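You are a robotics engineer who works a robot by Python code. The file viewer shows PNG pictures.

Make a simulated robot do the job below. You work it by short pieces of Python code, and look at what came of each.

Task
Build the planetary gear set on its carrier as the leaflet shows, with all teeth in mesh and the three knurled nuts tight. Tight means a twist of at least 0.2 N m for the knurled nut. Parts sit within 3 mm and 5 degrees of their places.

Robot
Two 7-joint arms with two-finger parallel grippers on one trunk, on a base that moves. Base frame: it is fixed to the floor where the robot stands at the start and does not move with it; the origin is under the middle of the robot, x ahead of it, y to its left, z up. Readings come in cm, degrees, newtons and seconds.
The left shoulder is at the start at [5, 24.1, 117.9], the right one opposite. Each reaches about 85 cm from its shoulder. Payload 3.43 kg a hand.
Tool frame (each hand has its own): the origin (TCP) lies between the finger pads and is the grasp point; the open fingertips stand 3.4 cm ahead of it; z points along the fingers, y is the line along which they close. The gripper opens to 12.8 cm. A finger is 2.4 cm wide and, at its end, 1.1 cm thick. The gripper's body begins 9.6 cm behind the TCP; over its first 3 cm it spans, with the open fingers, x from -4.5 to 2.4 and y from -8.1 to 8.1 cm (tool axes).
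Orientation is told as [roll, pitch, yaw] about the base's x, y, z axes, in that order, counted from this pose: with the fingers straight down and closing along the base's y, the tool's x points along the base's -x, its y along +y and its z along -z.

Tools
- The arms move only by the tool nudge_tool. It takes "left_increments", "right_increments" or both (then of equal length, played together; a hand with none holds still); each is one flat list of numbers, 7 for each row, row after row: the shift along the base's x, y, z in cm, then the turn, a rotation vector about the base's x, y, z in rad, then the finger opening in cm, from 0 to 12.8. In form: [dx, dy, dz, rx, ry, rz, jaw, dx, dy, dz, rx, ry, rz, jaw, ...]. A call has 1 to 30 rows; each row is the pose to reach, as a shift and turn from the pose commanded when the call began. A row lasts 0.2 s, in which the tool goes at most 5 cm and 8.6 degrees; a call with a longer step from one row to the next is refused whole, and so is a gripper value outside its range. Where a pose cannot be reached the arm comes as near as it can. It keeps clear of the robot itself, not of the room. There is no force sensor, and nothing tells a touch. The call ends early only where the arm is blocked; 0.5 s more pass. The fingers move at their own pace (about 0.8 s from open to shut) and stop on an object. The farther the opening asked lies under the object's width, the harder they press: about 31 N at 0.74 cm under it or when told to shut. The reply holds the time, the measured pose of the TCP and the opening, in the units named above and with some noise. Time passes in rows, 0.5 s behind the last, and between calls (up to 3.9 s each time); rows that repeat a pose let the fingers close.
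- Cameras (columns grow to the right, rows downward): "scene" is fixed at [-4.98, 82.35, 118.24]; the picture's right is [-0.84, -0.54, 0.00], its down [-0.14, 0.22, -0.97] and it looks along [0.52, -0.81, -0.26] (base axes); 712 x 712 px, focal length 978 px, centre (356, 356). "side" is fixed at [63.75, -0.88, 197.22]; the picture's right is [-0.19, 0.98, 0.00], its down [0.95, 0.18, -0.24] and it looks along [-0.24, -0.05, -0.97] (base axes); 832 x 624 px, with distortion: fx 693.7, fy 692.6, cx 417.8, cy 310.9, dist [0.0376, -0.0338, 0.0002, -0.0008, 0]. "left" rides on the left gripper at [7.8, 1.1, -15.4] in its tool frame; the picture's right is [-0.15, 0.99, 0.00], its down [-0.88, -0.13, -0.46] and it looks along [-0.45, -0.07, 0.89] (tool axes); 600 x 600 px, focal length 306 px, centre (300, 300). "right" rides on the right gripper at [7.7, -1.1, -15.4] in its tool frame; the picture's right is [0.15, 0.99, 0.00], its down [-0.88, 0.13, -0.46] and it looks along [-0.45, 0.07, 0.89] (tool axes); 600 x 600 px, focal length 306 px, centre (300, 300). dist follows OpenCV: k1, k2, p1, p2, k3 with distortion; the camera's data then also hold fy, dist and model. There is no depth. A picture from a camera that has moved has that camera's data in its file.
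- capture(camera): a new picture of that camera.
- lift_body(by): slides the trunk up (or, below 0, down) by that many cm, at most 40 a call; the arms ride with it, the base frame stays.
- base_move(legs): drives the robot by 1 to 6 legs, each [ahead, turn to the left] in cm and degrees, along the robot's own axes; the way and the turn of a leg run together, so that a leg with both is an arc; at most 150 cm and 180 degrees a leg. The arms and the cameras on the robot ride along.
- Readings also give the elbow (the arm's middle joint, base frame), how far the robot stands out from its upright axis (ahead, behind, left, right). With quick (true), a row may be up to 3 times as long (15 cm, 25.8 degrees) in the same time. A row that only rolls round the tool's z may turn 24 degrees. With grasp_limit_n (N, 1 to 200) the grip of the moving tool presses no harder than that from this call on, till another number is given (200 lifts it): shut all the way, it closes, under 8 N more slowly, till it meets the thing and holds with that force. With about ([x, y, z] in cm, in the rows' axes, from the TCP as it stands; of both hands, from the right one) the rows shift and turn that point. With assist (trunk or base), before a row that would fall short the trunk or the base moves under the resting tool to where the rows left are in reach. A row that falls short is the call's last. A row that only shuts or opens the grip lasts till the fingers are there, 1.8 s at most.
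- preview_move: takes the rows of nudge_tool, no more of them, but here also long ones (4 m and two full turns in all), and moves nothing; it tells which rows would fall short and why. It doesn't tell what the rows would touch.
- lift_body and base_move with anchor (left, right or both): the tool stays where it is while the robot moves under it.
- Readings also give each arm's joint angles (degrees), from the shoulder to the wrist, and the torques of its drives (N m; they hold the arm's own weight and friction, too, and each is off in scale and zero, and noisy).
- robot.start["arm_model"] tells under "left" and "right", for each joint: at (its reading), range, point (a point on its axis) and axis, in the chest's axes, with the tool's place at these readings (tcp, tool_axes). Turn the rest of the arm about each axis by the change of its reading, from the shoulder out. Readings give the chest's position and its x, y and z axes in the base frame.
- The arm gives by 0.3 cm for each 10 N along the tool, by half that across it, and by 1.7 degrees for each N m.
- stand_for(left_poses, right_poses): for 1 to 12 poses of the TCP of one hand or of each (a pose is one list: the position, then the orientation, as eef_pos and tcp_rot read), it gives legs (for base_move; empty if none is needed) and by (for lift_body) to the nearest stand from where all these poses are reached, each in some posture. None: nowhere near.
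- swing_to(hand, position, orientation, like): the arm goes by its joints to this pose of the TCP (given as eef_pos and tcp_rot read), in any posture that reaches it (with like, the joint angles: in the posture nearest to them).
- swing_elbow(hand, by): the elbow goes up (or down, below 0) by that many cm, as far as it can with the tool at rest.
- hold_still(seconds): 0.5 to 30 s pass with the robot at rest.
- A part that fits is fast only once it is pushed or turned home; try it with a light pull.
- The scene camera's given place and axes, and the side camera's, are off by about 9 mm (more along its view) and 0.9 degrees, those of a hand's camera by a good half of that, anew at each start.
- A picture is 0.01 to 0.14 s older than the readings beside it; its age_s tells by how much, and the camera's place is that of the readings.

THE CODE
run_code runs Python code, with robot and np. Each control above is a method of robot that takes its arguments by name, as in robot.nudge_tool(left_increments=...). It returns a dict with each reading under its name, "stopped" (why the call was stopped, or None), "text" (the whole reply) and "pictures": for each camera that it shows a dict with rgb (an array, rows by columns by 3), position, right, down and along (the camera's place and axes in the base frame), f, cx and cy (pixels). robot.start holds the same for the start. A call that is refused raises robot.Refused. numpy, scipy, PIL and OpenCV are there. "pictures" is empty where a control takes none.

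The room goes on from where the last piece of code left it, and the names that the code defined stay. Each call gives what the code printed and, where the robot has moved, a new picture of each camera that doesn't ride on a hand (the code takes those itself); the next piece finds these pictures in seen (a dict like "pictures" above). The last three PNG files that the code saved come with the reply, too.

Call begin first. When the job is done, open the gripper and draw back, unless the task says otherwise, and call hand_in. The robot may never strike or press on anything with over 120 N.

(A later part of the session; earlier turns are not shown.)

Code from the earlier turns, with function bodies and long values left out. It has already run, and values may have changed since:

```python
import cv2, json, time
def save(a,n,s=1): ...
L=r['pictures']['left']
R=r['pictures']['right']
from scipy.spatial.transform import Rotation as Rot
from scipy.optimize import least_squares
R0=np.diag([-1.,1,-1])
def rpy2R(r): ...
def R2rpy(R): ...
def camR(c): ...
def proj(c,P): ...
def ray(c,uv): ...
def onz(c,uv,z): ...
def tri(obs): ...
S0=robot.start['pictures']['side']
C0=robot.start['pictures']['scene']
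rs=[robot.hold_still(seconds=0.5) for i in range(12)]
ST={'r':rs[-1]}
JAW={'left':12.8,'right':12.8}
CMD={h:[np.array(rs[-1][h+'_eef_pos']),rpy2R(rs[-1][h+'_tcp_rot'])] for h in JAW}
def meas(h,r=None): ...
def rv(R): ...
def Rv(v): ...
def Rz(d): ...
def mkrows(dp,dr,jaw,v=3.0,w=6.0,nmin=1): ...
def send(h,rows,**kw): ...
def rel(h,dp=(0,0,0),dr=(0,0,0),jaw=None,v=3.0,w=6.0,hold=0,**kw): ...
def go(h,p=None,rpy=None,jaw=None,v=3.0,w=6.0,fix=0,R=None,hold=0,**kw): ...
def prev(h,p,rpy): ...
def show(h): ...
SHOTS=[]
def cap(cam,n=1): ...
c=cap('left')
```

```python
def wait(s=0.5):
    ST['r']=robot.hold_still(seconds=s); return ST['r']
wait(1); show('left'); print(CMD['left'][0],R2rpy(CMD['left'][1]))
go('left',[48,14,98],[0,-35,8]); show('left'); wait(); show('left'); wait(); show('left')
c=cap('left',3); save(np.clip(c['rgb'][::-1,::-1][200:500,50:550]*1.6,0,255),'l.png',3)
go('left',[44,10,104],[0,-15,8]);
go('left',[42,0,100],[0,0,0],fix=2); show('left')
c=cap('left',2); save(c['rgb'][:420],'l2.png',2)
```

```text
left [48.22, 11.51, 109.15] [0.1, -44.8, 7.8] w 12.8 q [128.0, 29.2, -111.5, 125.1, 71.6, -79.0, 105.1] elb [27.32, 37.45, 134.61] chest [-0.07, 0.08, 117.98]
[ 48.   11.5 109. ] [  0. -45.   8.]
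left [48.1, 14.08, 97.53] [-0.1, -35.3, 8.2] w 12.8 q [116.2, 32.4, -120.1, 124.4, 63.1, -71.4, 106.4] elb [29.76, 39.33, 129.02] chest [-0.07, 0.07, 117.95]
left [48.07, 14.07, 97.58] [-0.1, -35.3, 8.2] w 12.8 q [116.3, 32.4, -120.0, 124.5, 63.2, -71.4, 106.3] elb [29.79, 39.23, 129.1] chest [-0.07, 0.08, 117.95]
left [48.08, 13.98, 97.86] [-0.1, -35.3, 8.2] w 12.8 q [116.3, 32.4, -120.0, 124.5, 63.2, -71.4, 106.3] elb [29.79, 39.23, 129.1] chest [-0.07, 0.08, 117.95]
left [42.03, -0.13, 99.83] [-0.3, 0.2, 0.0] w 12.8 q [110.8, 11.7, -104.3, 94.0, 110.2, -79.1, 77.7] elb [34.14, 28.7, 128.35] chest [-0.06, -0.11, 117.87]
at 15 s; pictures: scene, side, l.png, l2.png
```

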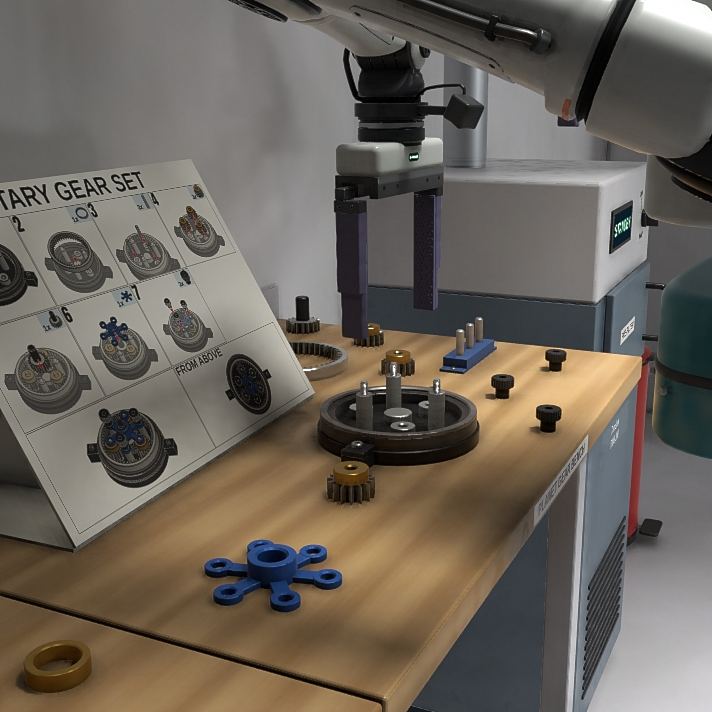

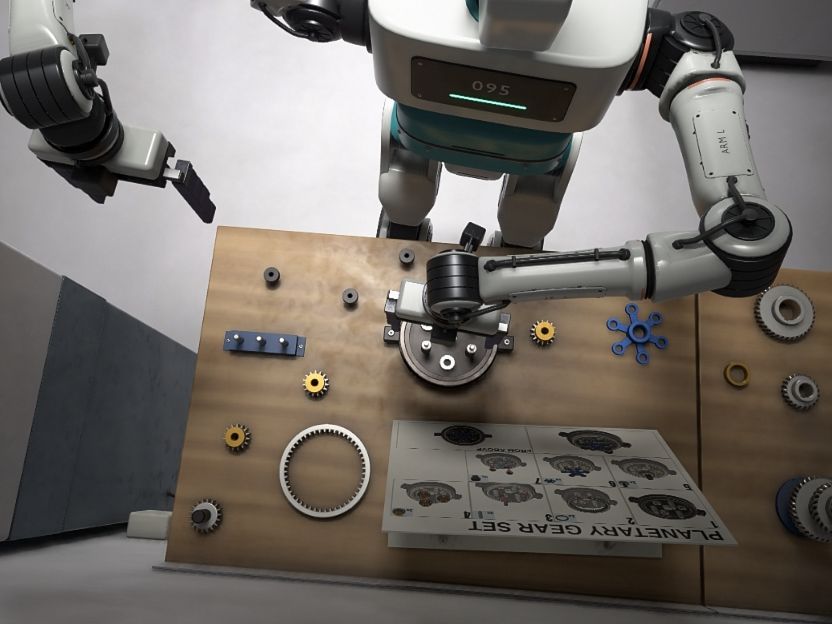

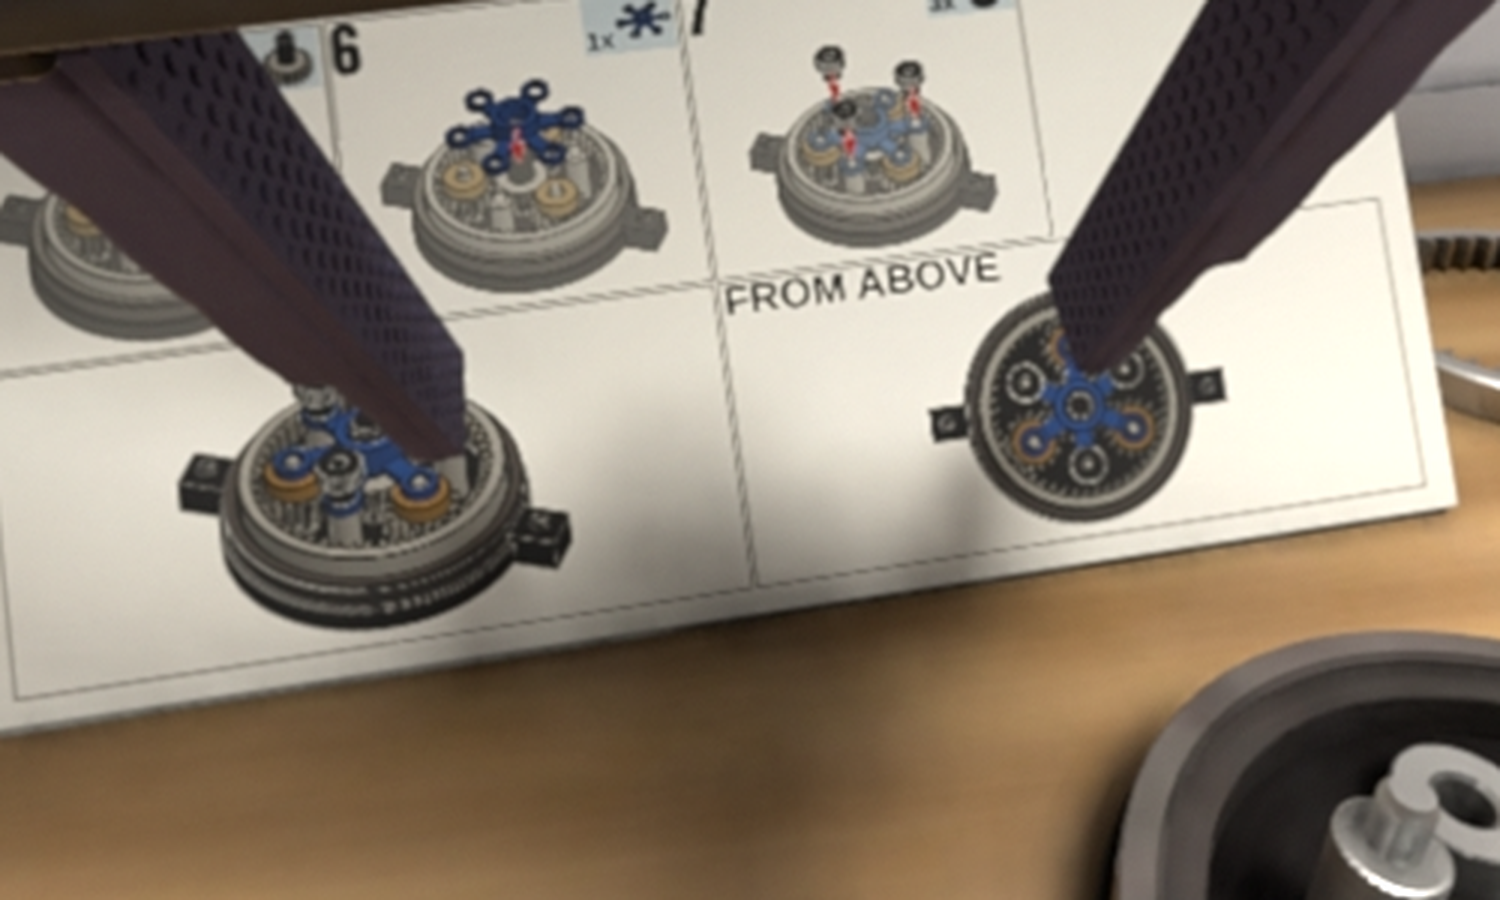

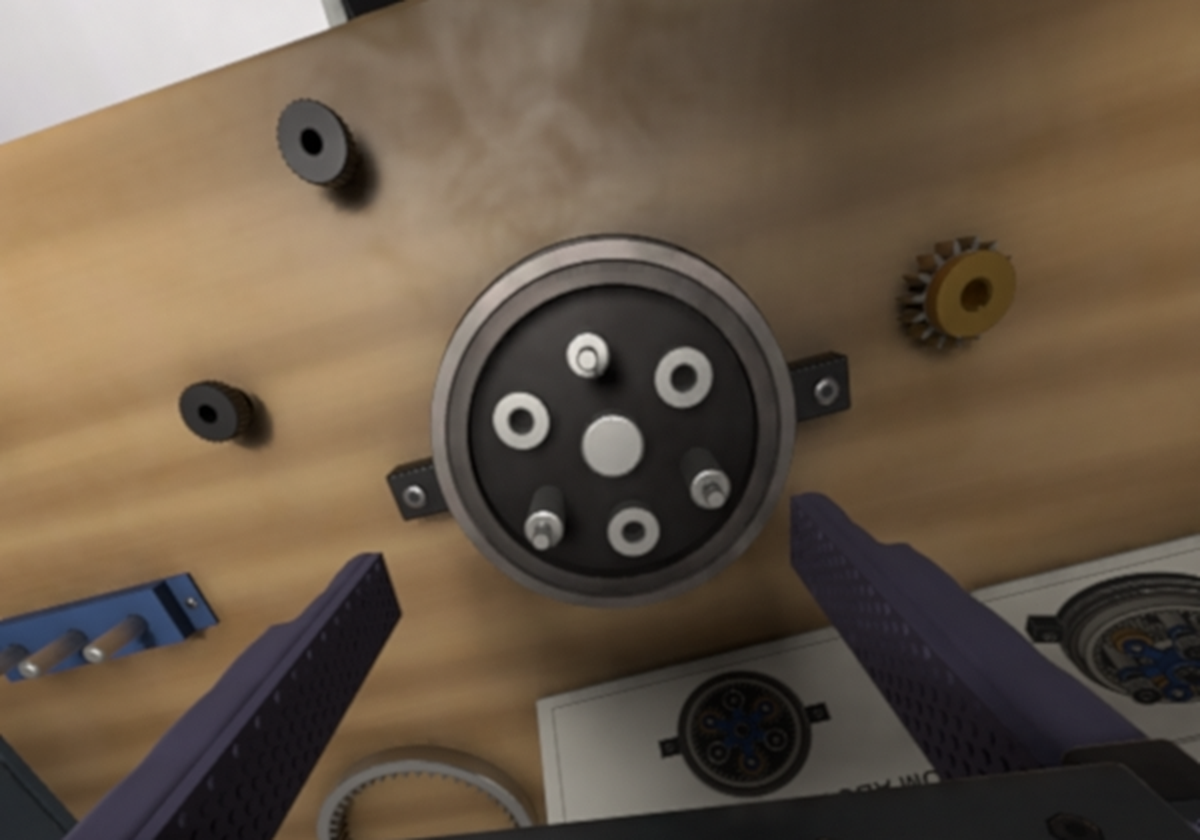

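```python
AM=robot.start['arm_model']
def fk(h,r):
    m=AM[h]; q=np.array(r[h+'_joint angles'])-m['at']
    p=np.array(m['tcp'],float); Rt=np.array(m['tool_axes'],float).T
    for i in range(6,-1,-1):
        a=np.array(m['axis'][i]);a=a/np.linalg.norm(a); Q=Rv(a*np.radians(q[i])); o=np.array(m['point'][i])
        p=o+Q@(p-o); Rt=Q@Rt
    Ch=np.array(r['chest axes']).T
    return np.array(r['chest position'])+Ch@p, Ch@Rt
def cap(cam,n=1):
    ps=[robot.capture(camera=cam)['pictures'][cam] for i in range(n)]
    c=dict(ps[-1]); c['rgb']=np.mean([p['rgb'] for p in ps],0).astype(np.float32)
    if cam in JAW:
        c['tp'],c['tR']=meas(cam); c['jaw']=ST['r'][cam+'_gripper_width']; c['cp'],c['cR']=CMD[cam][0].copy(),CMD[cam][1].copy(); c['fp'],c['fR']=fk(cam,ST['r']); c['r']={k:v for k,v in ST['r'].items() if k!='pictures'}
    c['cam']=cam; c['id']=len(SHOTS); SHOTS.append(c); return c
def goc(h,p=None,rpy=None,jaw=None,v=3.0,w=6.0,R=None,hold=0,**kw):
    p0,Rm=CMD[h]
    p=p0 if p is None else np.array(p,float)
    if R is None: R=Rm if rpy is None else rpy2R(rpy)
    return rel(h,p-p0,rv(R@Rm.T),jaw,v,w,hold=hold,**kw)
print(CMD['left'][0],R2rpy(CMD['left'][1]))
CAL={'left':[]}
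for p,o in [([42,0,100],[0,0,0]),([46,3,99],[0,0,0]),([38,-3,99],[0,0,0]),([42,2,98],[0,0,40]),([42,4,100],[0,0,75]),([42,0,106],[0,0,0]),([42,-2,98],[0,0,-40]),([41,-2,99],[0,0,-85]),([40,-2,100],[0,0,-130]),([38,0,100],[0,0,-175]),([41,0,100],[15,0,-90]),([42,0,99],[0,-20,0]),([42,0,99],[0,15,0]),([42,0,99],[-18,0,0]),([42,0,97],[0,0,0])]:
    goc('left',p,o); wait(1.0); c=cap('left',2); CAL['left'].append(c)
    print(c['id'],'meas-cmd',c['tp']-c['cp'],np.degrees(rv(c['tR']@c['cR'].T)),'fk-cmd',c['fp']-c['cp'],np.degrees(rv(c['fR']@c['cR'].T)),'cam in meas',c['tR'].T@(c['position']-c['tp']),'cam in cmd',c['cR'].T@(c['position']-c['cp']),c['r']['chest position'])
def sheet(cs,n,cols=5,box=(0,420,0,600),s=0.6):
    ims=[cv2.resize(c['rgb'][box[0]:box[1],box[2]:box[3]],None,fx=s,fy=s,interpolation=cv2.INTER_AREA if s<1 else cv2.INTER_CUBIC) for c in cs]
    while len(ims)%cols: ims.append(ims[0]*0)
    save(np.clip(np.vstack([np.hstack(ims[i:i+cols]) for i in range(0,len(ims),cols)]),0,255),n)
sheet(CAL['left'],'l.png',4)
```

```text
[41.94 -0.18 99.66] [-0.272 -0.1   -0.034]
3 meas-cmd [0.17 0.04 0.18] [-0.2  0.2 -0.2] fk-cmd [ 0.052 -0.049  0.159] [-0.365  0.067  0.003] cam in meas [  7.878   1.189 -15.327] cam in cmd [  7.65   1.31 -15.53] [-0.06, -0.09, 117.87]
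4 meas-cmd [0.04 0.05 0.03] [-0.3  0.1 -0.1] fk-cmd [0.08  0.029 0.082] [-0.351  0.018 -0.104] cam in meas [  7.589   1.266 -15.344] cam in cmd [  7.52   1.41 -15.38] [-0.03, -0.02, 117.86]
5 meas-cmd [-0.12 -0.09 -0.21] [-0.4  0.1 -0.1] fk-cmd [-0.074 -0.003 -0.149] [-0.306  0.078 -0.037] cam in meas [  7.669   1.169 -15.455] cam in cmd [  7.76   1.2  -15.25] [-0.03, -0.02, 117.89]
6 meas-cmd [ 0.   -0.03  0.12] [ 0.012  0.141 -0.1  ] fk-cmd [ 0.036 -0.077  0.076] [-0.055 -0.004 -0.143] cam in meas [  7.671   1.205 -15.385] cam in cmd [  7.662   1.168 -15.52 ] [-0.03, -0.02, 117.82]
7 meas-cmd [0.05 0.   0.11] [-0.245 -0.141  0.   ] fk-cmd [-0.018 -0.09  -0.057] [-0.196 -0.09  -0.031] cam in meas [  7.737   1.19  -15.297] cam in cmd [  7.671   1.195 -15.43 ] [-0.08, -0.07, 117.66]
8 meas-cmd [-0.01  0.19 -0.01] [-0.301  0.199  0.301] fk-cmd [-0.     0.046  0.066] [-0.262  0.272  0.217] cam in meas [  7.629   0.978 -15.509] cam in cmd [  7.59   1.21 -15.52] [-0.02, -0.07, 117.94]
9 meas-cmd [-0.05 -0.18  0.16] [-0.064 -0.077  0.1  ] fk-cmd [-0.112 -0.207  0.089] [ 0.02  -0.068 -0.012] cam in meas [  7.773   1.221 -15.264] cam in cmd [  7.724   1.038 -15.41 ] [-0.02, -0.07, 117.92]
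10 meas-cmd [ 0.06  0.06 -0.03] [0.199 0.018 0.1  ] fk-cmd [-0.033 -0.079 -0.03 ] [0.251 0.145 0.17 ] cam in meas [  7.701   1.164 -15.513] cam in cmd [  7.703   1.216 -15.51 ] [-0.02, -0.07, 117.95]
11 meas-cmd [-0.19 -0.03 -0.18] [ 0.153 -0.129  0.   ] fk-cmd [-0.061 -0.054 -0.106] [ 0.106 -0.111 -0.063] cam in meas [  7.988   1.319 -15.422] cam in cmd [  7.789   1.192 -15.27 ] [-0.02, -0.07, 117.88]
12 meas-cmd [ 0.    0.06 -0.03] [ 0.217 -0.182  0.1  ] fk-cmd [ 0.    -0.038 -0.079] [ 0.28  -0.153  0.17 ] cam in meas [  7.743   1.315 -15.498] cam in cmd [  7.696   1.296 -15.49 ] [-0.02, -0.07, 117.93]
13 meas-cmd [0.16 0.03 0.12] [0.3   0.2   0.101] fk-cmd [ 0.053 -0.027  0.104] [0.255 0.085 0.097] cam in meas [  7.784   0.974 -15.34 ] cam in cmd [  7.73    1.211 -15.453] [0.03, 0.01, 117.76]
14 meas-cmd [ 0.01 -0.01 -0.06] [-0.376  0.3   -0.136] fk-cmd [-0.038  0.007  0.136] [-0.313  0.315 -0.031] cam in meas [  7.664   1.102 -15.477] cam in cmd [  7.594   1.2   -15.449] [-0.03, 0.06, 117.95]
15 meas-cmd [ 0.04 -0.03 -0.06] [-0.097  0.1    0.126] fk-cmd [ 0.135 -0.07   0.016] [-0.151  0.051 -0.021] cam in meas [  7.696   1.149 -15.326] cam in cmd [  7.617   1.14  -15.29 ] [0.07, -0.02, 117.93]
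16 meas-cmd [ 0.   -0.03 -0.01] [-0.099  0.2   -0.3  ] fk-cmd [ 0.164 -0.012 -0.119] [-0.152  0.252 -0.187] cam in meas [  7.541   1.165 -15.366] cam in cmd [  7.46    1.195 -15.382] [0.07, -0.02, 117.95]
17 meas-cmd [-0.02 -0.1  -0.08] [-0.   0.2  0.1] fk-cmd [ 0.092 -0.123 -0.088] [-0.003  0.321  0.109] cam in meas [  7.652   1.143 -15.433] cam in cmd [  7.62   1.03 -15.38] [0.07, -0.02, 117.95]
at 58 s; pictures: scene, side, l.png
```

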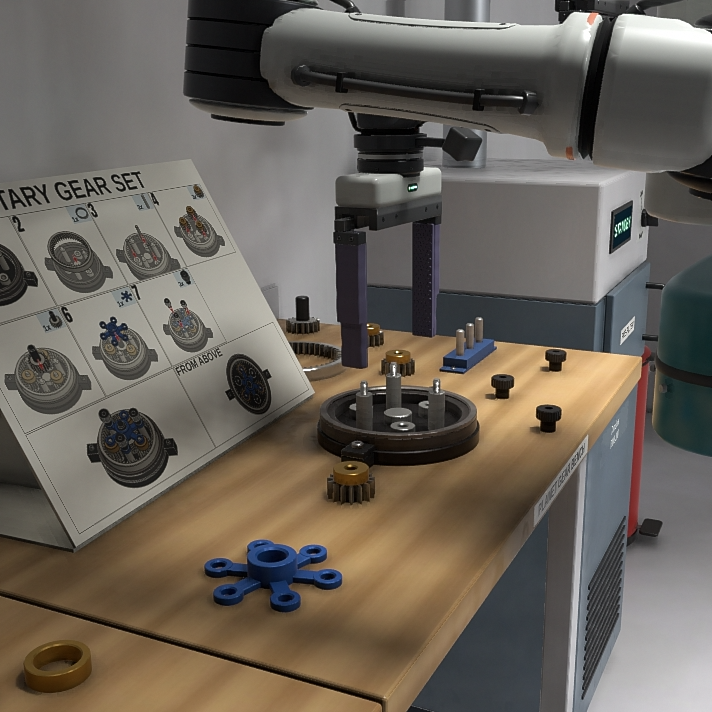

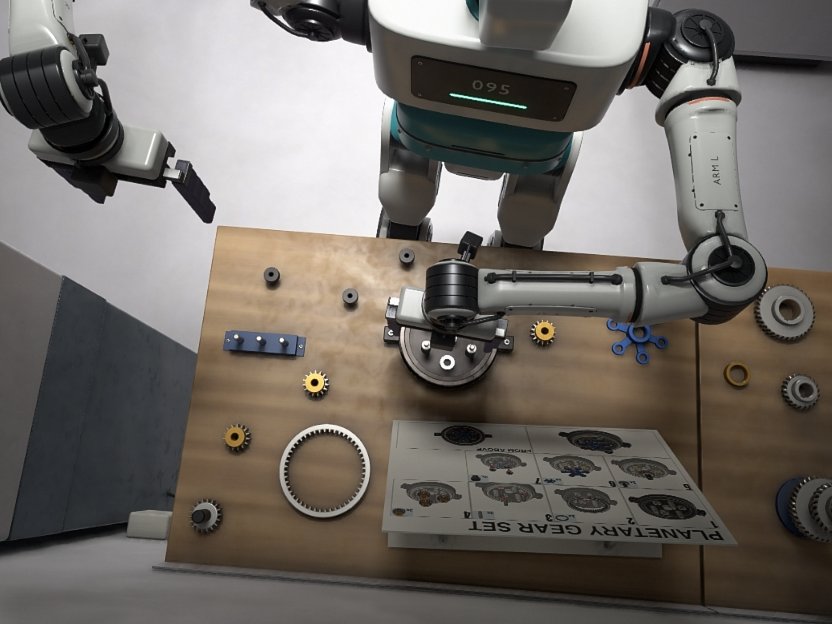

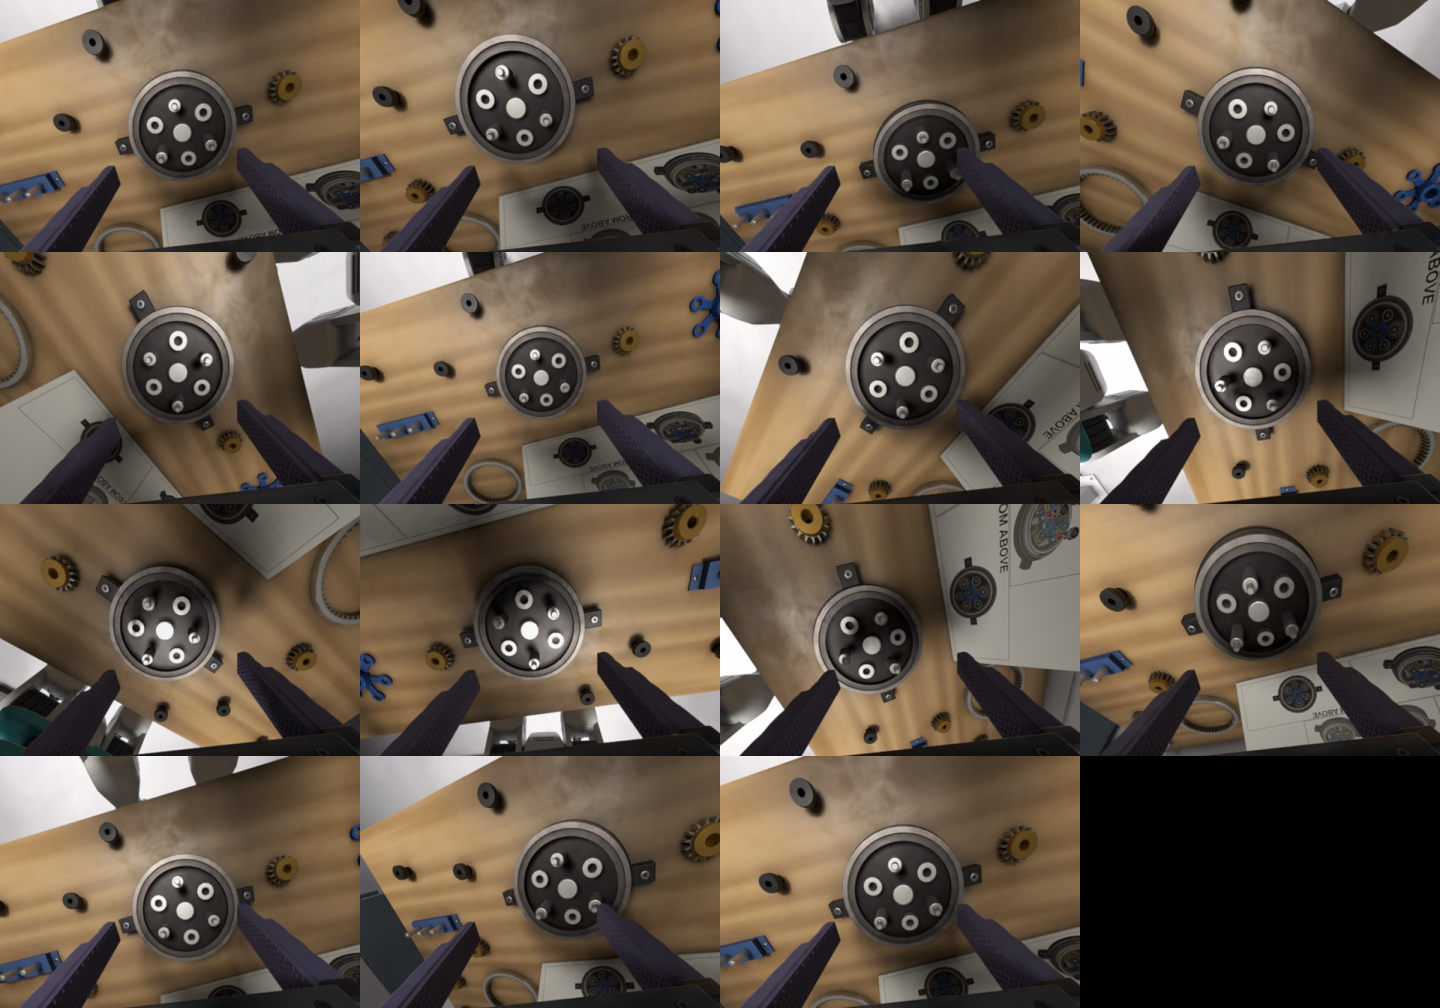

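```python
from scipy.ndimage import map_coordinates, gaussian_filter
def gray(c):
    if 'g' not in c: c['g']=gaussian_filter(np.asarray(c['rgb'],float).mean(2),0.5)
    return c['g']
def circ(C,r,n=60,a0=0,a1=360):
    a=np.radians(np.linspace(a0,a1,n,endpoint=(a1-a0)%360!=0)); return np.array(C)+r*np.stack([np.cos(a),np.sin(a),0*a],1)
def edges(c,C,r,pol,w=2.5,n=40,thr=4,g=None,a0=0,a1=360):
    # pol=+1: brighter outside
    g=gray(c) if g is None else g
    p=proj(c,circ(C,r,n,a0,a1)); q=proj(c,circ(C,r+0.01,n,a0,a1)); t=proj(c,circ(C,r,n,a0+0.5,a1+0.5))-p
    t/=np.linalg.norm(t,axis=1)[:,None]; nn=np.stack([t[:,1],-t[:,0]],1); nn*=np.sign(((q-p)*nn).sum(1))[:,None]
    s=np.arange(-w-0.5,w+0.51,0.25); pts=p[:,None]+nn[:,None]*s[None,:,None]
    I=map_coordinates(g,[pts[...,1]-PO,pts[...,0]-PO],order=3,mode='nearest',prefilter=False)
    d=(I[:,4:]-I[:,:-4]); d=d*pol if pol else np.abs(d); ss=s[2:-2]
    k=d.argmax(1); ok=(k>0)&(k<len(ss)-1)&(d.max(1)>thr)&(p.min(1)>3)&(p[:,0]<g.shape[1]-3)&(p[:,1]<g.shape[0]-3); k=np.clip(k,1,len(ss)-2); i=np.arange(n)
    a,b,e=d[i,k-1],d[i,k],d[i,k+1]; off=0.25*0.5*(a-e)/np.minimum(a-2*b+e,-1e-9)
    return (p+nn*(ss[k]+np.clip(off,-.25,.25))[:,None])[ok]
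PO=0.5
def cres(c,E,C,r):
    P=onz(c,E,C[2]); d=np.linalg.norm(P[:,:2]-C[:2],axis=1)-r
    return d*c['f']/np.linalg.norm(np.array(C)-c['position'])
c2=SHOTS[2]
init=[onz(c2,np.array(u)/2,87.6) for u in [(612,446),(521,421),(684,377),(633,531)]]
print(np.array(init))
OB=[]
for c in CAL['left']:
    g=gray(c); row=[]
    off=proj(c2,init[0])*0
    from scipy.ndimage import label,binary_fill_holes,center_of_mass
    p0=proj(c,init[0]); sub=g[int(p0[1])-70:int(p0[1])+70,int(p0[0])-70:int(p0[0])+70]
    m=binary_fill_holes(g>0.55*np.percentile(sub,97)) if False else g>0.6*np.percentile(sub,97)
    lab,n=label(m); cand=[]
    for i in np.unique(lab[int(p0[1])-70:int(p0[1])+70,int(p0[0])-70:int(p0[0])+70])[1:]:
        mm=binary_fill_holes(lab==i); A=mm.sum()
        if 250<A<1300: cand.append(np.array(center_of_mass(mm))[::-1]+PO)
    cand=np.array(cand)
    for P in init:
        u=proj(c,P); d=np.linalg.norm(cand-u,axis=1); row.append(cand[d.argmin()] if d.min()<14 else [np.nan]*2)
    OB.append(row)
OB=np.array(OB); print(np.isnan(OB[...,0]).sum(1))
def corr(c,x,src='cam'):
    d={k:c[k] for k in ['f','cx','cy']}
    if src=='cam': Rc=camR(c).T; U,_,V=np.linalg.svd(Rc); Rc=U@V; p=np.array(c['position'])
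    else:
        p,Rt=c[src+'p'],c[src+'R']; Rc=Rt@RN[c['cam']]; p=p+Rt@TN[c['cam']]
    p=p+Rc@x[:3]; Rc=Rc@Rv(x[3:6]); d.update(position=p,right=Rc[:,0],down=Rc[:,1],along=Rc[:,2]); 
    if len(x)>6: d['f']=c['f']*(1+x[6])
    return d
RN={'left':np.mean([c['tR'].T@camR(c).T for c in CAL['left']],0)}; U,_,V=np.linalg.svd(RN['left']); RN['left']=U@V
TN={'left':np.mean([c['tR'].T@(c['position']-c['tp']) for c in CAL['left']],0)}
for src in ['cam','t','f','c']:
    def f(x):
        P=x[6:].reshape(4,3); return np.nan_to_num(np.array([proj(corr(c,x[:6],src),P) for c in CAL['left']])-OB).ravel()
    s=least_squares(f,np.r_[np.zeros(6),np.ravel(init)],loss='soft_l1',f_scale=0.5)
    print(src,'rms',np.sqrt(np.mean(s.fun**2)),'med',np.median(abs(s.fun)),s.x[:3],np.degrees(s.x[3:6]));print(s.x[6:].reshape(4,3))
    if src=='cam': X0=s.x.copy(); print(s.fun.reshape(-1,8))
```

```text
[[40.54   0.522 87.6  ]
 [38.868 -3.291 87.6  ]
 [38.091  3.964 87.6  ]
 [44.695  0.953 87.6  ]]
[0 0 1 0 0 0 0 1 0 1 1 1 0 0 0]
cam rms 0.762233703700522 med 0.3122732596290234 [ 0.132 -0.124  0.205] [ 0.053  0.916 -0.971]
[[40.608  0.966 87.304]
 [39.009 -2.9   87.408]
 [38.096  4.309 87.406]
 [44.75   1.493 87.514]]
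[[ 0.303  0.343  0.294  0.505  0.175  0.381  0.292  0.255]
 [-0.382 -0.51  -0.562 -0.55  -0.25  -0.485 -0.674 -0.312]
 [-1.288 -0.155 -1.467 -0.19  -1.527 -0.386  0.     0.   ]
 [ 0.122 -0.607 -0.014 -0.709  0.034 -0.702  0.153 -0.611]
 [-0.221  0.72  -0.443  0.605 -0.254  0.736  0.01   0.649]
 [ 0.546  0.007  0.387 -0.076  0.597 -0.056  0.42   0.036]
 [-0.53   1.031 -0.486  1.002 -0.617  1.063 -0.562  1.302]
 [ 1.265  1.293 -0.123 -0.68   0.064  0.018  0.     0.   ]
 [-0.156  1.391 -0.005  1.141 -0.381 -0.163  0.259 -0.312]
 [-0.576 -0.421 -0.476 -2.092 -0.229 -0.412  0.     0.   ]
 [ 0.101 -0.181  0.203  0.228  4.976  2.001  0.     0.   ]
 [ 0.659 -0.133  0.678  0.032  0.649  0.048  0.     0.   ]
 [-0.298  0.112 -0.697  0.092 -0.186 -0.112 -0.188  0.072]
 [ 0.195 -0.942  0.175 -0.918  0.148 -1.152  0.013 -0.886]
 [ 0.719  0.214  0.685  0.222  0.661  0.23   0.661  0.19 ]]
t rms 0.744592311469046 med 0.2901874358988721 [ 0.261 -0.209  0.436] [-0.019  0.483 -0.383]
[[40.561  0.969 87.416]
 [38.931 -2.816 87.54 ]
 [38.129  4.306 87.475]
 [44.606  1.448 87.788]]
f rms 0.6533203970740707 med 0.28057004036688227 [-0.059 -0.513  0.663] [-0.448  1.081 -0.247]
[[40.588  0.906 87.329]
 [38.963 -2.851 87.486]
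 [38.145  4.201 87.454]
 [44.63   1.37  87.599]]
c rms 0.7425655805448342 med 0.2298037989833972 [-0.208  0.043  0.799] [ 0.58   1.286 -0.113]
[[40.556  0.946 87.769]
 [38.968 -2.754 87.883]
 [38.171  4.194 87.897]
 [44.555  1.411 87.961]]
at 58 s; pictures: none, as the robot has not moved
```

```python
def crop(c,P,half=100,s=5,gain=1,gam=1):
    u=proj(c,P) if len(P)==3 else np.array(P); x0,y0=int(u[0])-half,int(u[1])-half
    M=np.array([[s,0,-x0*s+(s-1)/2],[0,s,-y0*s+(s-1)/2]],float)
    im=cv2.warpAffine(np.asarray(c['rgb'],np.float32),M,(int(2*half*s),int(2*half*s)),flags=cv2.INTER_CUBIC)
    im=(np.clip(im*gain/255,0,1)**gam*255).astype(np.uint8)
    return np.ascontiguousarray(im),(x0,y0,s)
im,_=crop(SHOTS[14],[40.6,0.9,87.4],120,5,1.2,0.7); save(im,'a.png')
im,_=crop(SHOTS[17],[40.6,0.9,87.4],120,5,1.2,0.7); save(im,'b.png')
c=cap('scene',6); im,_=crop(c,[398,420],90,7,1.2,0.7); save(im[100:1100],'c.png')
```

```text
at 58 s; pictures: a.png, b.png, c.png
```

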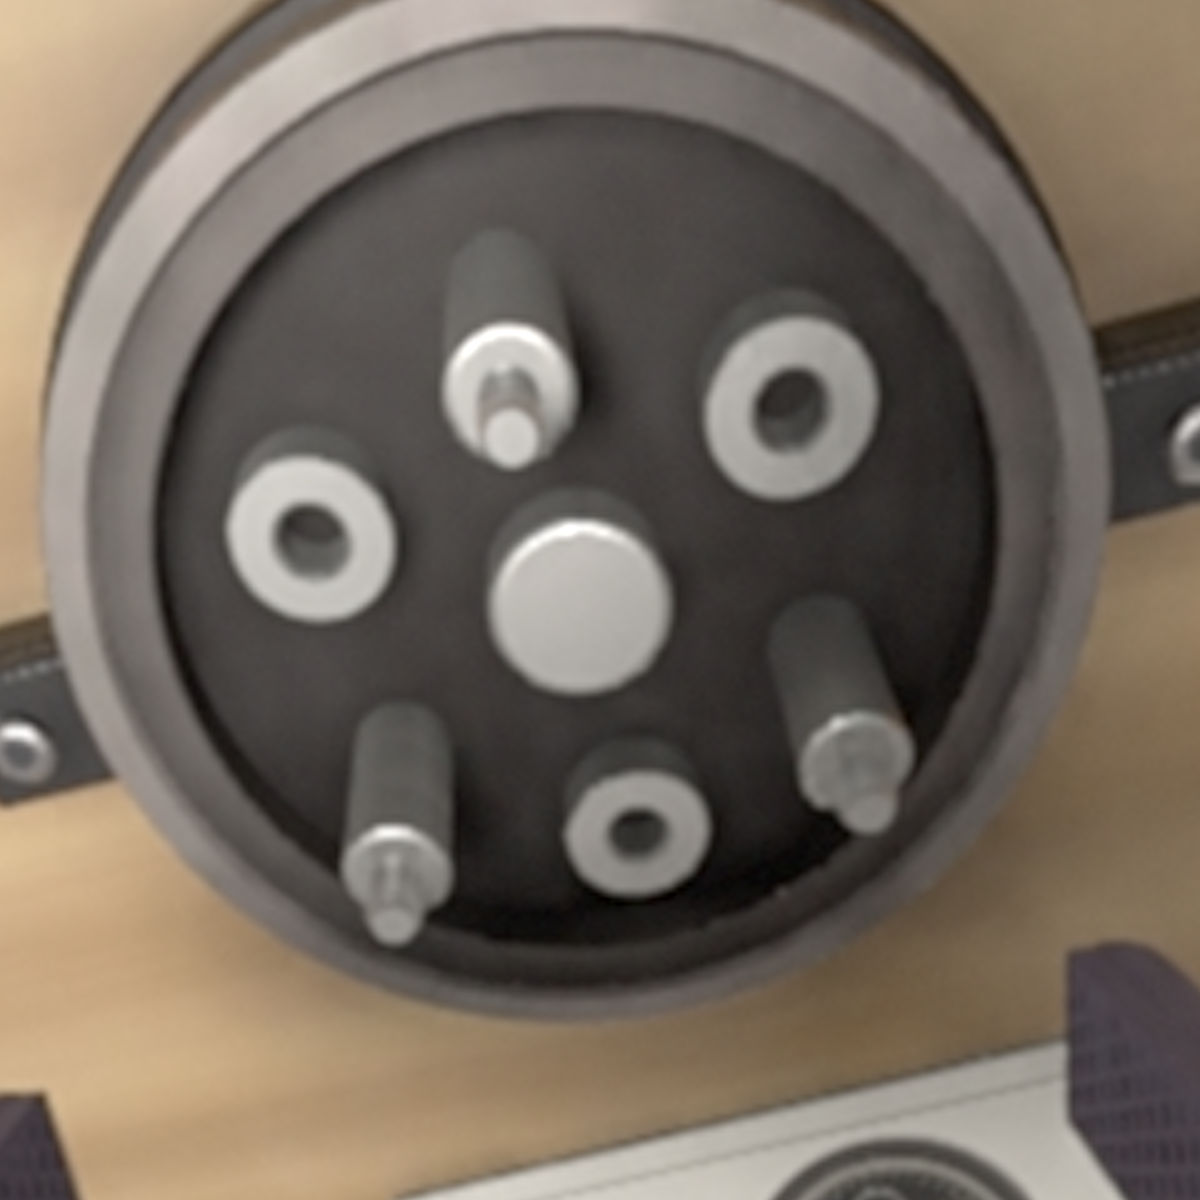

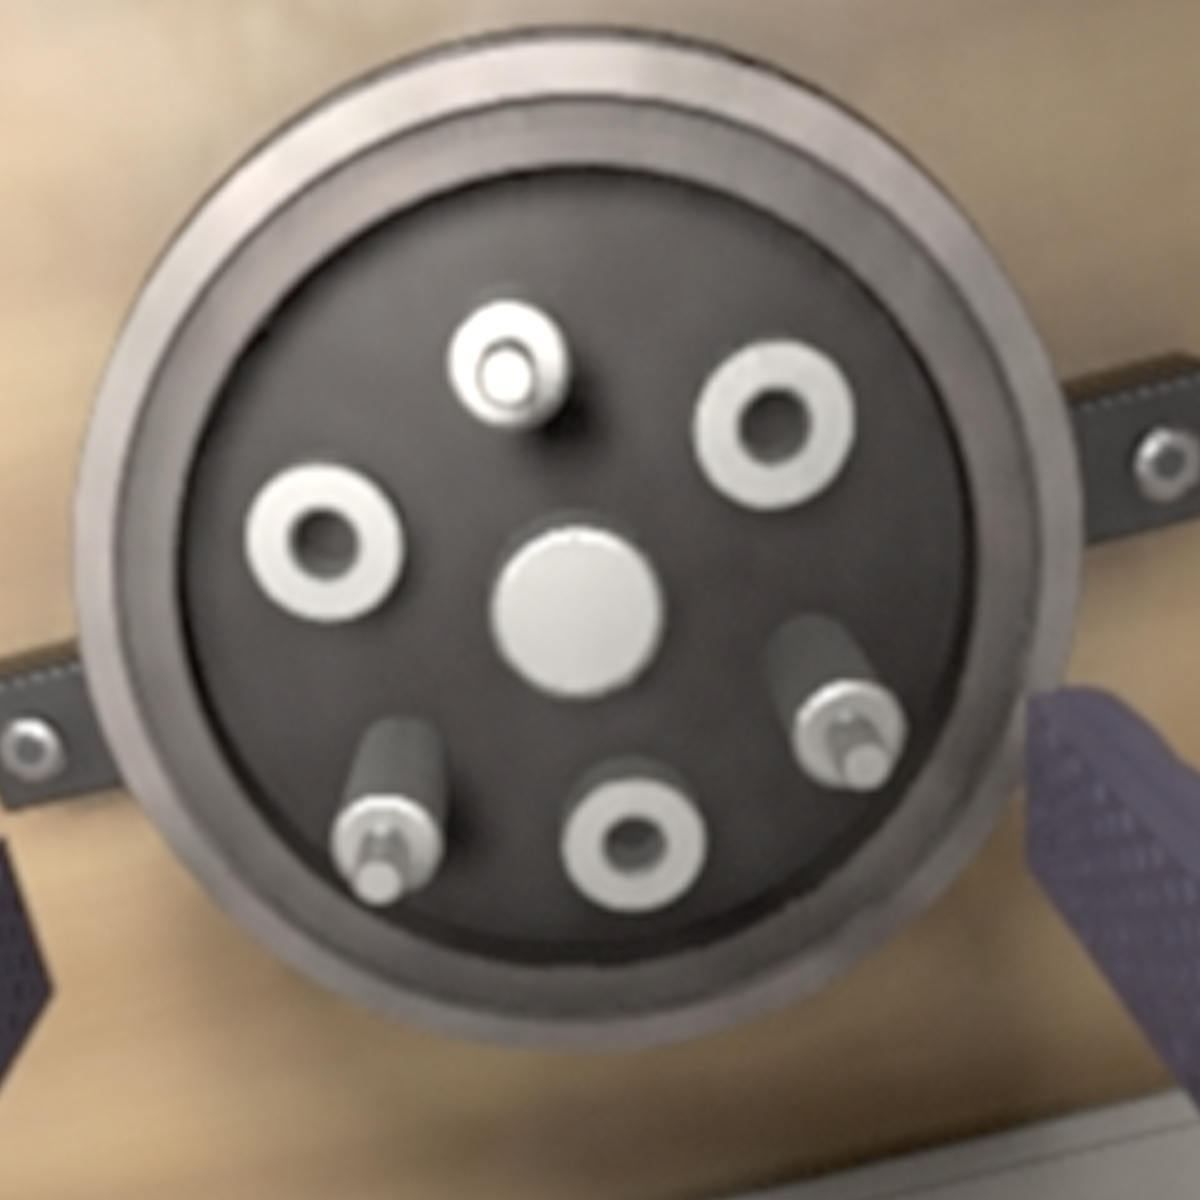

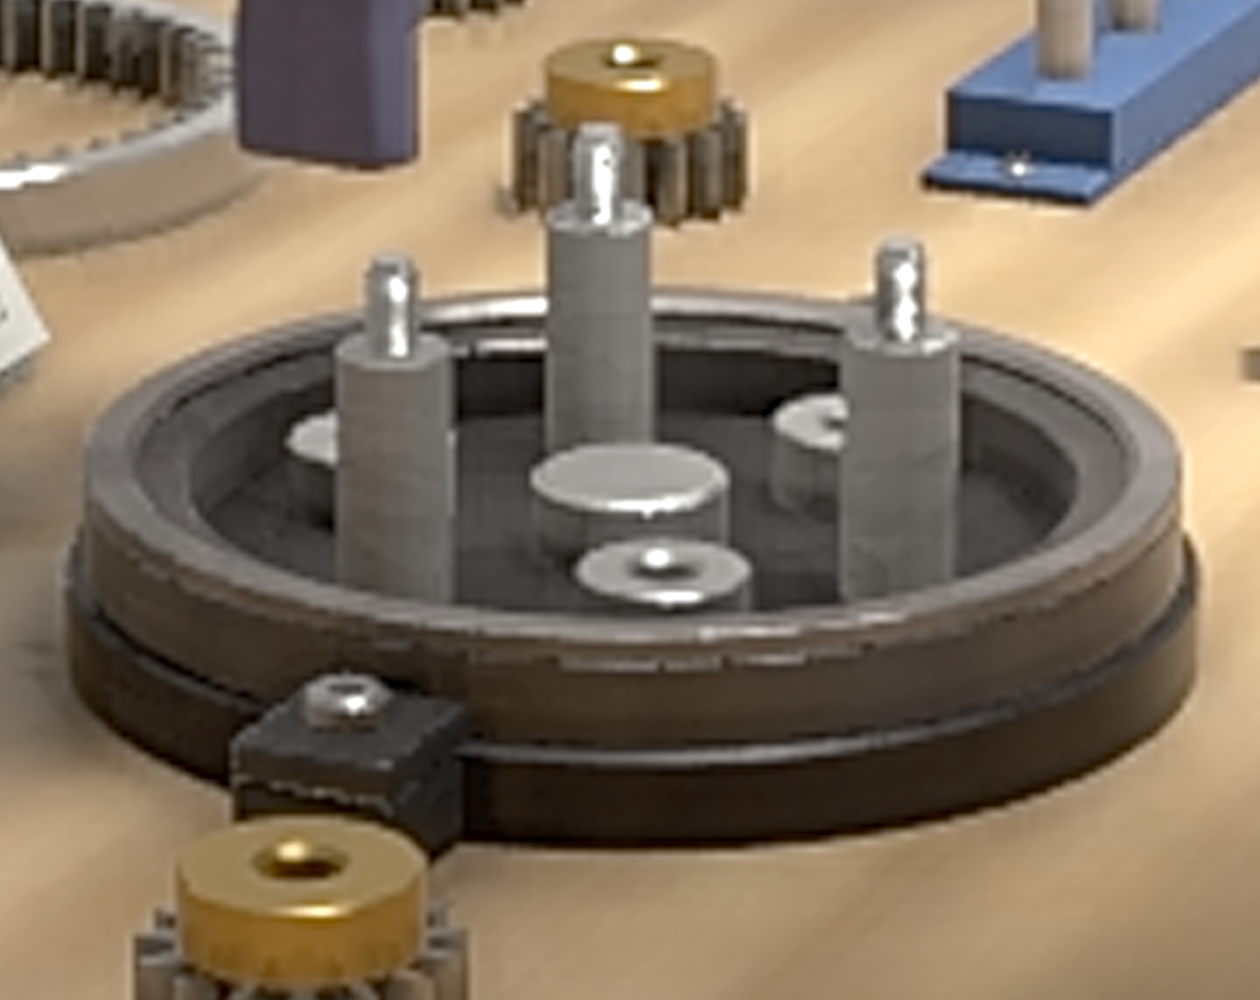

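```python
from scipy.sparse import lil_matrix
def orth(M): U,_,V=np.linalg.svd(M); return U@V
def toolprior(c):
    h=c['cam']; Rc=orth(camR(c).T); R1=Rc@RN[h].T; p1=c['position']-R1@TN[h]
    return (p1*0.3+c['tp']*0.35+c['fp']*0.35), orth(R1+c['tR']+c['fR'])
HE={'left':np.r_[0.1,-0.25,0.4,np.radians([0,0.9,-0.5])]}
def mkcam(h,p,Rt,he=None):
    x=HE[h] if he is None else he
    Rc=Rt@RN[h]; pc=p+Rt@TN[h]+Rc@x[:3]; Rc=Rc@Rv(x[3:6])
    return dict(position=pc,right=Rc[:,0],down=Rc[:,1],along=Rc[:,2],f=305.9,cx=300.,cy=300.,p=p,R=Rt)
def cam_of(c,d=None,he=None):
    if 'pp' not in c: c['pp']=toolprior(c)
    d=c.get('d',np.zeros(6)) if d is None else d
    k=mkcam(c['cam'],c['pp'][0]+d[:3],Rv(d[3:])@c['pp'][1],he); k['g']=gray(c); k['rgb']=c['rgb']; return k
ctr=np.array([40.58,0.93]); a0=np.degrees(np.arctan2(0.48,4.07))
def pol2(r,a): return ctr+r*np.array([np.cos(np.radians(a)),np.sin(np.radians(a))])
F={}  # name:[x,y,z,r],pol
F['pad']=[np.r_[ctr,87.5,1.2],-1]
for i in range(3):
    F['boss%d'%i]=[np.r_[pol2(4.1,a0+120*i),87.5,1.1],-1]
    F['hole%d'%i]=[np.r_[pol2(4.1,a0+120*i),87.5,0.45],1]
def align(c,names,w=5):
    # image shift by brute force, returned as a tool shift
    k=cam_of(c); g=gray(c); best=None
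    pi=np.vstack([proj(k,circ(F[n][0][:3],F[n][0][3]-0.1,24)) for n in names]); po=np.vstack([proj(k,circ(F[n][0][:3],F[n][0][3]+0.1,24)) for n in names]); pl=np.repeat([F[n][1] for n in names],24)
    sh=np.array([(a,b) for a in np.arange(-w,w+.1,.5) for b in np.arange(-w,w+.1,.5)])
    S=lambda p: map_coordinates(g,[(p[None,:,1]+sh[:,1:]-PO),(p[None,:,0]+sh[:,:1]-PO)],order=1)
    sc=(np.clip((S(po)-S(pi))*pl,-20,60)).sum(1); s=sh[sc.argmax()]
    C=np.mean([F[n][0][:3] for n in names],0); dd=C-onz(k,proj(k,C)+s,C[2])
    c['d']=c.get('d',np.zeros(6))+np.r_[dd,0,0,0]; return s
SP=np.r_[[0.06]*3,[np.radians(0.09)]*3]
def BA(shots,names,free,hefree=True,it=3,w=2.0,verbose=True,sig=0.35):
    hs=sorted({c['cam'] for c in shots}) if hefree else []
    for t in range(it):
        ob=[]
        for j,c in enumerate(shots):
            k=cam_of(c)
            for n in names:
                v,pl=F[n][:2]
                if n in c.get('skip',()): continue
                if (v[:3]-k['position'])@k['along']<3: continue
                u=proj(k,v[:3])
                if not(0<u[0]<600 and 0<u[1]<410): continue
                E=edges(k,v[:3],v[3],pl,w,n=int(np.clip(v[3]*24,14,90)),thr=5)
                E=E[~occl(c,E)]
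                if len(E)>5: ob.append((j,n,E))
        fi={n:6*len(hs)+6*len(shots)+4*i for i,n in enumerate(free)}
        x0=np.concatenate([HE[h] for h in hs]+[c.get('d',np.zeros(6)) for c in shots]+[F[n][0] for n in free])
        def f(x):
            ks=[cam_of(c,x[6*len(hs)+6*j:][:6],x[6*hs.index(c['cam']):][:6] if hs else None) for j,c in enumerate(shots)]
            out=[]
            for j,n,E in ob:
                v=x[fi[n]:fi[n]+4] if n in fi else F[n][0]
                e=cres(ks[j],E,v[:3],v[3])/sig; out.append(np.sign(e)*np.sqrt(np.log1p(e*e))*0.6)
            out.append((x[6*len(hs):6*len(hs)+6*len(shots)].reshape(-1,6)/SP).ravel())
            return np.concatenate(out)
        m=sum(len(E) for _,_,E in ob)+6*len(shots); Sx=lil_matrix((m,len(x0)),dtype=int); i=0
        for j,n,E in ob:
            sl=slice(i,i+len(E)); i+=len(E); Sx[sl,6*len(hs)+6*j:6*len(hs)+6*j+6]=1
            if hs: q=6*hs.index(shots[j]['cam']); Sx[sl,q:q+6]=1
            if n in fi: Sx[sl,fi[n]:fi[n]+4]=1
        for j in range(6*len(shots)): Sx[i+j,6*len(hs)+j]=1
        from scipy.optimize._numdiff import approx_derivative,group_columns
        Sx=Sx.tocsr(); grp=group_columns(Sx)
        s=least_squares(f,x0,jac=lambda x:approx_derivative(f,x,method='2-point',abs_step=1e-6,sparsity=(Sx,grp)).toarray(),x_scale='jac',max_nfev=15)
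        x=s.x
        for q,h in enumerate(hs): HE[h]=x[6*q:6*q+6].copy()
        for j,c in enumerate(shots): c['d']=x[6*len(hs)+6*j:][:6].copy()
        for n in free: F[n][0]=x[fi[n]:fi[n]+4].copy()
    if verbose:
        for h in hs: print(h,'HE',HE[h][:3],np.degrees(HE[h][3:]))
        for n in (free if verbose==1 else names):
            e=[cres(cam_of(shots[j]),E,F[n][0][:3],F[n][0][3]) for j,m_,E in ob if m_==n]
            if e: e=np.concatenate(e); print(n,F[n][0],'n',len(e),'med %.2f'%np.median(abs(e)))
        D=np.array([c['d'] for c in shots]); print('pose dev rms',np.sqrt((D[:,:3]**2).mean(0)),np.degrees(np.sqrt((D[:,3:]**2).mean(0))))
    return ob
from scipy.spatial import ConvexHull
def occl(c,E,m=2.0):
    if len(E)==0: return np.zeros(0,bool)
    key='mask'
    if key not in c:
        k=mkcam(c['cam'],np.zeros(3),np.eye(3)); M=np.zeros((600,600),np.uint8); M[415:]=1
        for s in (-1,1):
            P=np.array([[x,s*(c['jaw']/2+y),z] for x in(-1.25,1.25) for y,z in[(0,3.45),(1.15,3.45),(0,-9),(2,-9),(1.7,0.8)]])
            cv2.fillConvexPoly(M,cv2.convexHull(proj(k,P).astype(np.int32)),1)
        c[key]=cv2.dilate(M,np.ones((5,5),np.uint8))
    return c[key][np.clip(E[:,1].astype(int),0,599),np.clip(E[:,0].astype(int),0,599)]>0
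base=['pad']+['boss%d'%i for i in range(3)]+['hole%d'%i for i in range(3)]
for c in CAL['left']: c.pop('d',None); print(align(c,base),end='')
t0=time.time(); ob=BA(CAL['left'],base,base); print(time.time()-t0)
```

```text
[0.5 0. ][1.  0.5][1. 0.][0.5 0. ][ 0.5 -0.5][ 0.5 -0.5][ 1.5 -0.5][ 1. -1.][ 0.5 -1.5][ 0.  -0.5][ 1.5 -1.5][0. 0.][1.  0.5][0.5 0.5][0.5 0. ]left HE [ 0.117 -0.185  0.418] [ 0.043  0.781 -0.466]
pad [40.618  0.954 87.491  1.324] n 465 med 0.16
boss0 [44.753  1.437 87.54   1.205] n 420 med 0.07
boss1 [38.165  4.279 87.572  1.197] n 420 med 0.06
boss2 [38.994 -2.844 87.563  1.199] n 420 med 0.07
hole0 [44.756  1.44  87.52   0.545] n 210 med 0.12
hole1 [38.166  4.281 87.558  0.555] n 210 med 0.09
hole2 [38.997 -2.843 87.559  0.553] n 210 med 0.10
pose dev rms [0.022 0.015 0.027] [0.007 0.01  0.013]
8.091472387313843
at 58 s; pictures: none, as the robot has not moved
```

```python
def over(c,P,items,half=100,s=5,gain=1.2,gam=0.75,k=None,pts=()):
    k=k or (cam_of(c) if c['cam'] in JAW else c); im,(x0,y0,s)=crop(k,P,half,s,gain,gam)
    for it in items:
        v=F[it][0] if isinstance(it,str) else it
        for u in (proj(k,circ(v[:3],v[3],int(np.clip(v[3]*30,20,160))))-[x0,y0])*s: cv2.circle(im,(int(u[0]),int(u[1])),1,(255,0,0),-1)
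    for p in pts:
        u=(proj(k,p)-[x0,y0])*s; cv2.circle(im,(int(u[0]),int(u[1])),1,(0,255,0),-1)
    return im
def unc(k,P,half,s,uv):
    u=proj(k,P); return np.array([int(u[0])-half,int(u[1])-half])+np.array(uv)/s
ctr=np.mean([F['boss%d'%i][0][:2] for i in range(3)],0); a0=np.mean([(np.degrees(np.arctan2(*(F['boss%d'%i][0][:2]-ctr)[::-1]))-120*i+180)%360-180 for i in range(3)]); print(ctr,a0)
P=[40.6,0.9,87.4]
def T2(u1,u2): return tri([(cam_of(SHOTS[14]),unc(SHOTS[14],P,120,5,u1)),(cam_of(SHOTS[17]),unc(SHOTS[17],P,120,5,u2))])
print(T2((511,395),(510,364)),T2((511,438),(507,376)),T2((857,763),(850,735)),T2((868,810),(862,766)),T2((396,872),(388,847)),T2((392,921),(379,881)))
k=cam_of(SHOTS[17])
for u in [(600,167),(600,95),(600,38),(590,1050),(590,965),(180,560),(975,560),(115,560),(78,560)]:
    print(u,[np.round(np.linalg.norm(onz(k,unc(SHOTS[17],P,120,5,u),z)[:2]-ctr),2) for z in (87.5,87.9)])
k2=cam_of(SHOTS[3]); 
for n,uv,z in [('nutA',(312,142),87.6),('nutB',(207,413),87.6),('pl',(976,292),88),('b1',(414,496),87.2),('b2',(826,391),87.2)]: print(n,onz(k2,np.array(uv)/2,z))
```

```text
[40.637  0.957] 6.638847446950393
(array([36.497,  0.512, 90.28 ]), [array([-0.,  0.]), array([ 0., -0.])]) (array([36.498,  0.496, 91.658]), [array([-0.,  0.]), array([ 0., -0.])]) (array([42.288,  4.783, 90.179]), [array([-0.1,  0. ]), array([ 0.1, -0. ])]) (array([42.344,  4.74 , 91.361]), [array([-0.1,  0. ]), array([ 0.1, -0. ])]) (array([43.203, -2.384, 90.024]), [array([ 0.2, -0. ]), array([-0.2,  0. ])]) (array([43.203, -2.399, 91.31 ]), [array([ 0.1, -0. ]), array([-0.1,  0. ])])
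(600, 167) [np.float64(6.4), np.float64(6.39)]
(600, 95) [np.float64(7.29), np.float64(7.27)]
(600, 38) [np.float64(7.97), np.float64(7.94)]
(590, 1050) [np.float64(8.11), np.float64(7.87)]
(590, 965) [np.float64(6.34), np.float64(6.14)]
(180, 560) [np.float64(6.34), np.float64(6.26)]
(975, 560) [np.float64(6.36), np.float64(6.26)]
(115, 560) [np.float64(7.36), np.float64(7.26)]
(78, 560) [np.float64(7.94), np.float64(7.83)]
nutA [28.338 -8.307 87.6  ]
nutB [ 36.95 -16.15  87.6 ]
pl [36.589 16.182 88.   ]
b1 [41.904 -8.38  87.2  ]
b2 [39.735 10.681 87.2  ]
at 58 s; pictures: none, as the robot has not moved
```

```python
for i in range(3):
    F['post%d'%i]=[np.r_[pol2(4.14,a0+60+120*i),90.2,0.75],-1]
F['ledge']=[np.r_[ctr,87.5,6.35],1]
F['rimin']=[np.r_[ctr,87.9,7.27],1]
F['nutA']=[np.r_[28.34,-8.31,87.6,0.33],1]
F['nutB']=[np.r_[36.95,-16.15,87.6,0.33],1]
print(tri([(cam_of(c),proj(cam_of(c),[28.34,-8.31,87.6])) for c in CAL['left'][:2]])[0])
ims=[over(c,[28.34,-8.31,87.6],['nutA'],30,5) for c in [SHOTS[i] for i in (3,5,6,8,11,12,14,16)]]
ims+=[over(c,[36.95,-16.15,87.6],['nutB'],30,5) for c in [SHOTS[i] for i in (3,5,6,8,11,12,14,16)]]
ims+=[over(c,[36.59,16.18,88],[[36.59,16.18,88,1.5],[36.59,16.18,88,.55]],30,5) for c in [SHOTS[i] for i in (3,5,7,8,11,12,14,16)]]
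def grid(ims,n,cols=4):
    ims=list(ims)
    while len(ims)%cols: ims.append(ims[0]*0)
    save(np.vstack([np.hstack(ims[i:i+cols]) for i in range(0,len(ims),cols)]),n)
grid(ims,'a.png')
grid([over(SHOTS[i],P,[n for n in F if 'nut' not in n],120,3) for i in (14,17,12,7)],'b.png',2)
```

```text
[28.34 -8.31 87.6 ]
at 58 s; pictures: a.png, b.png
```

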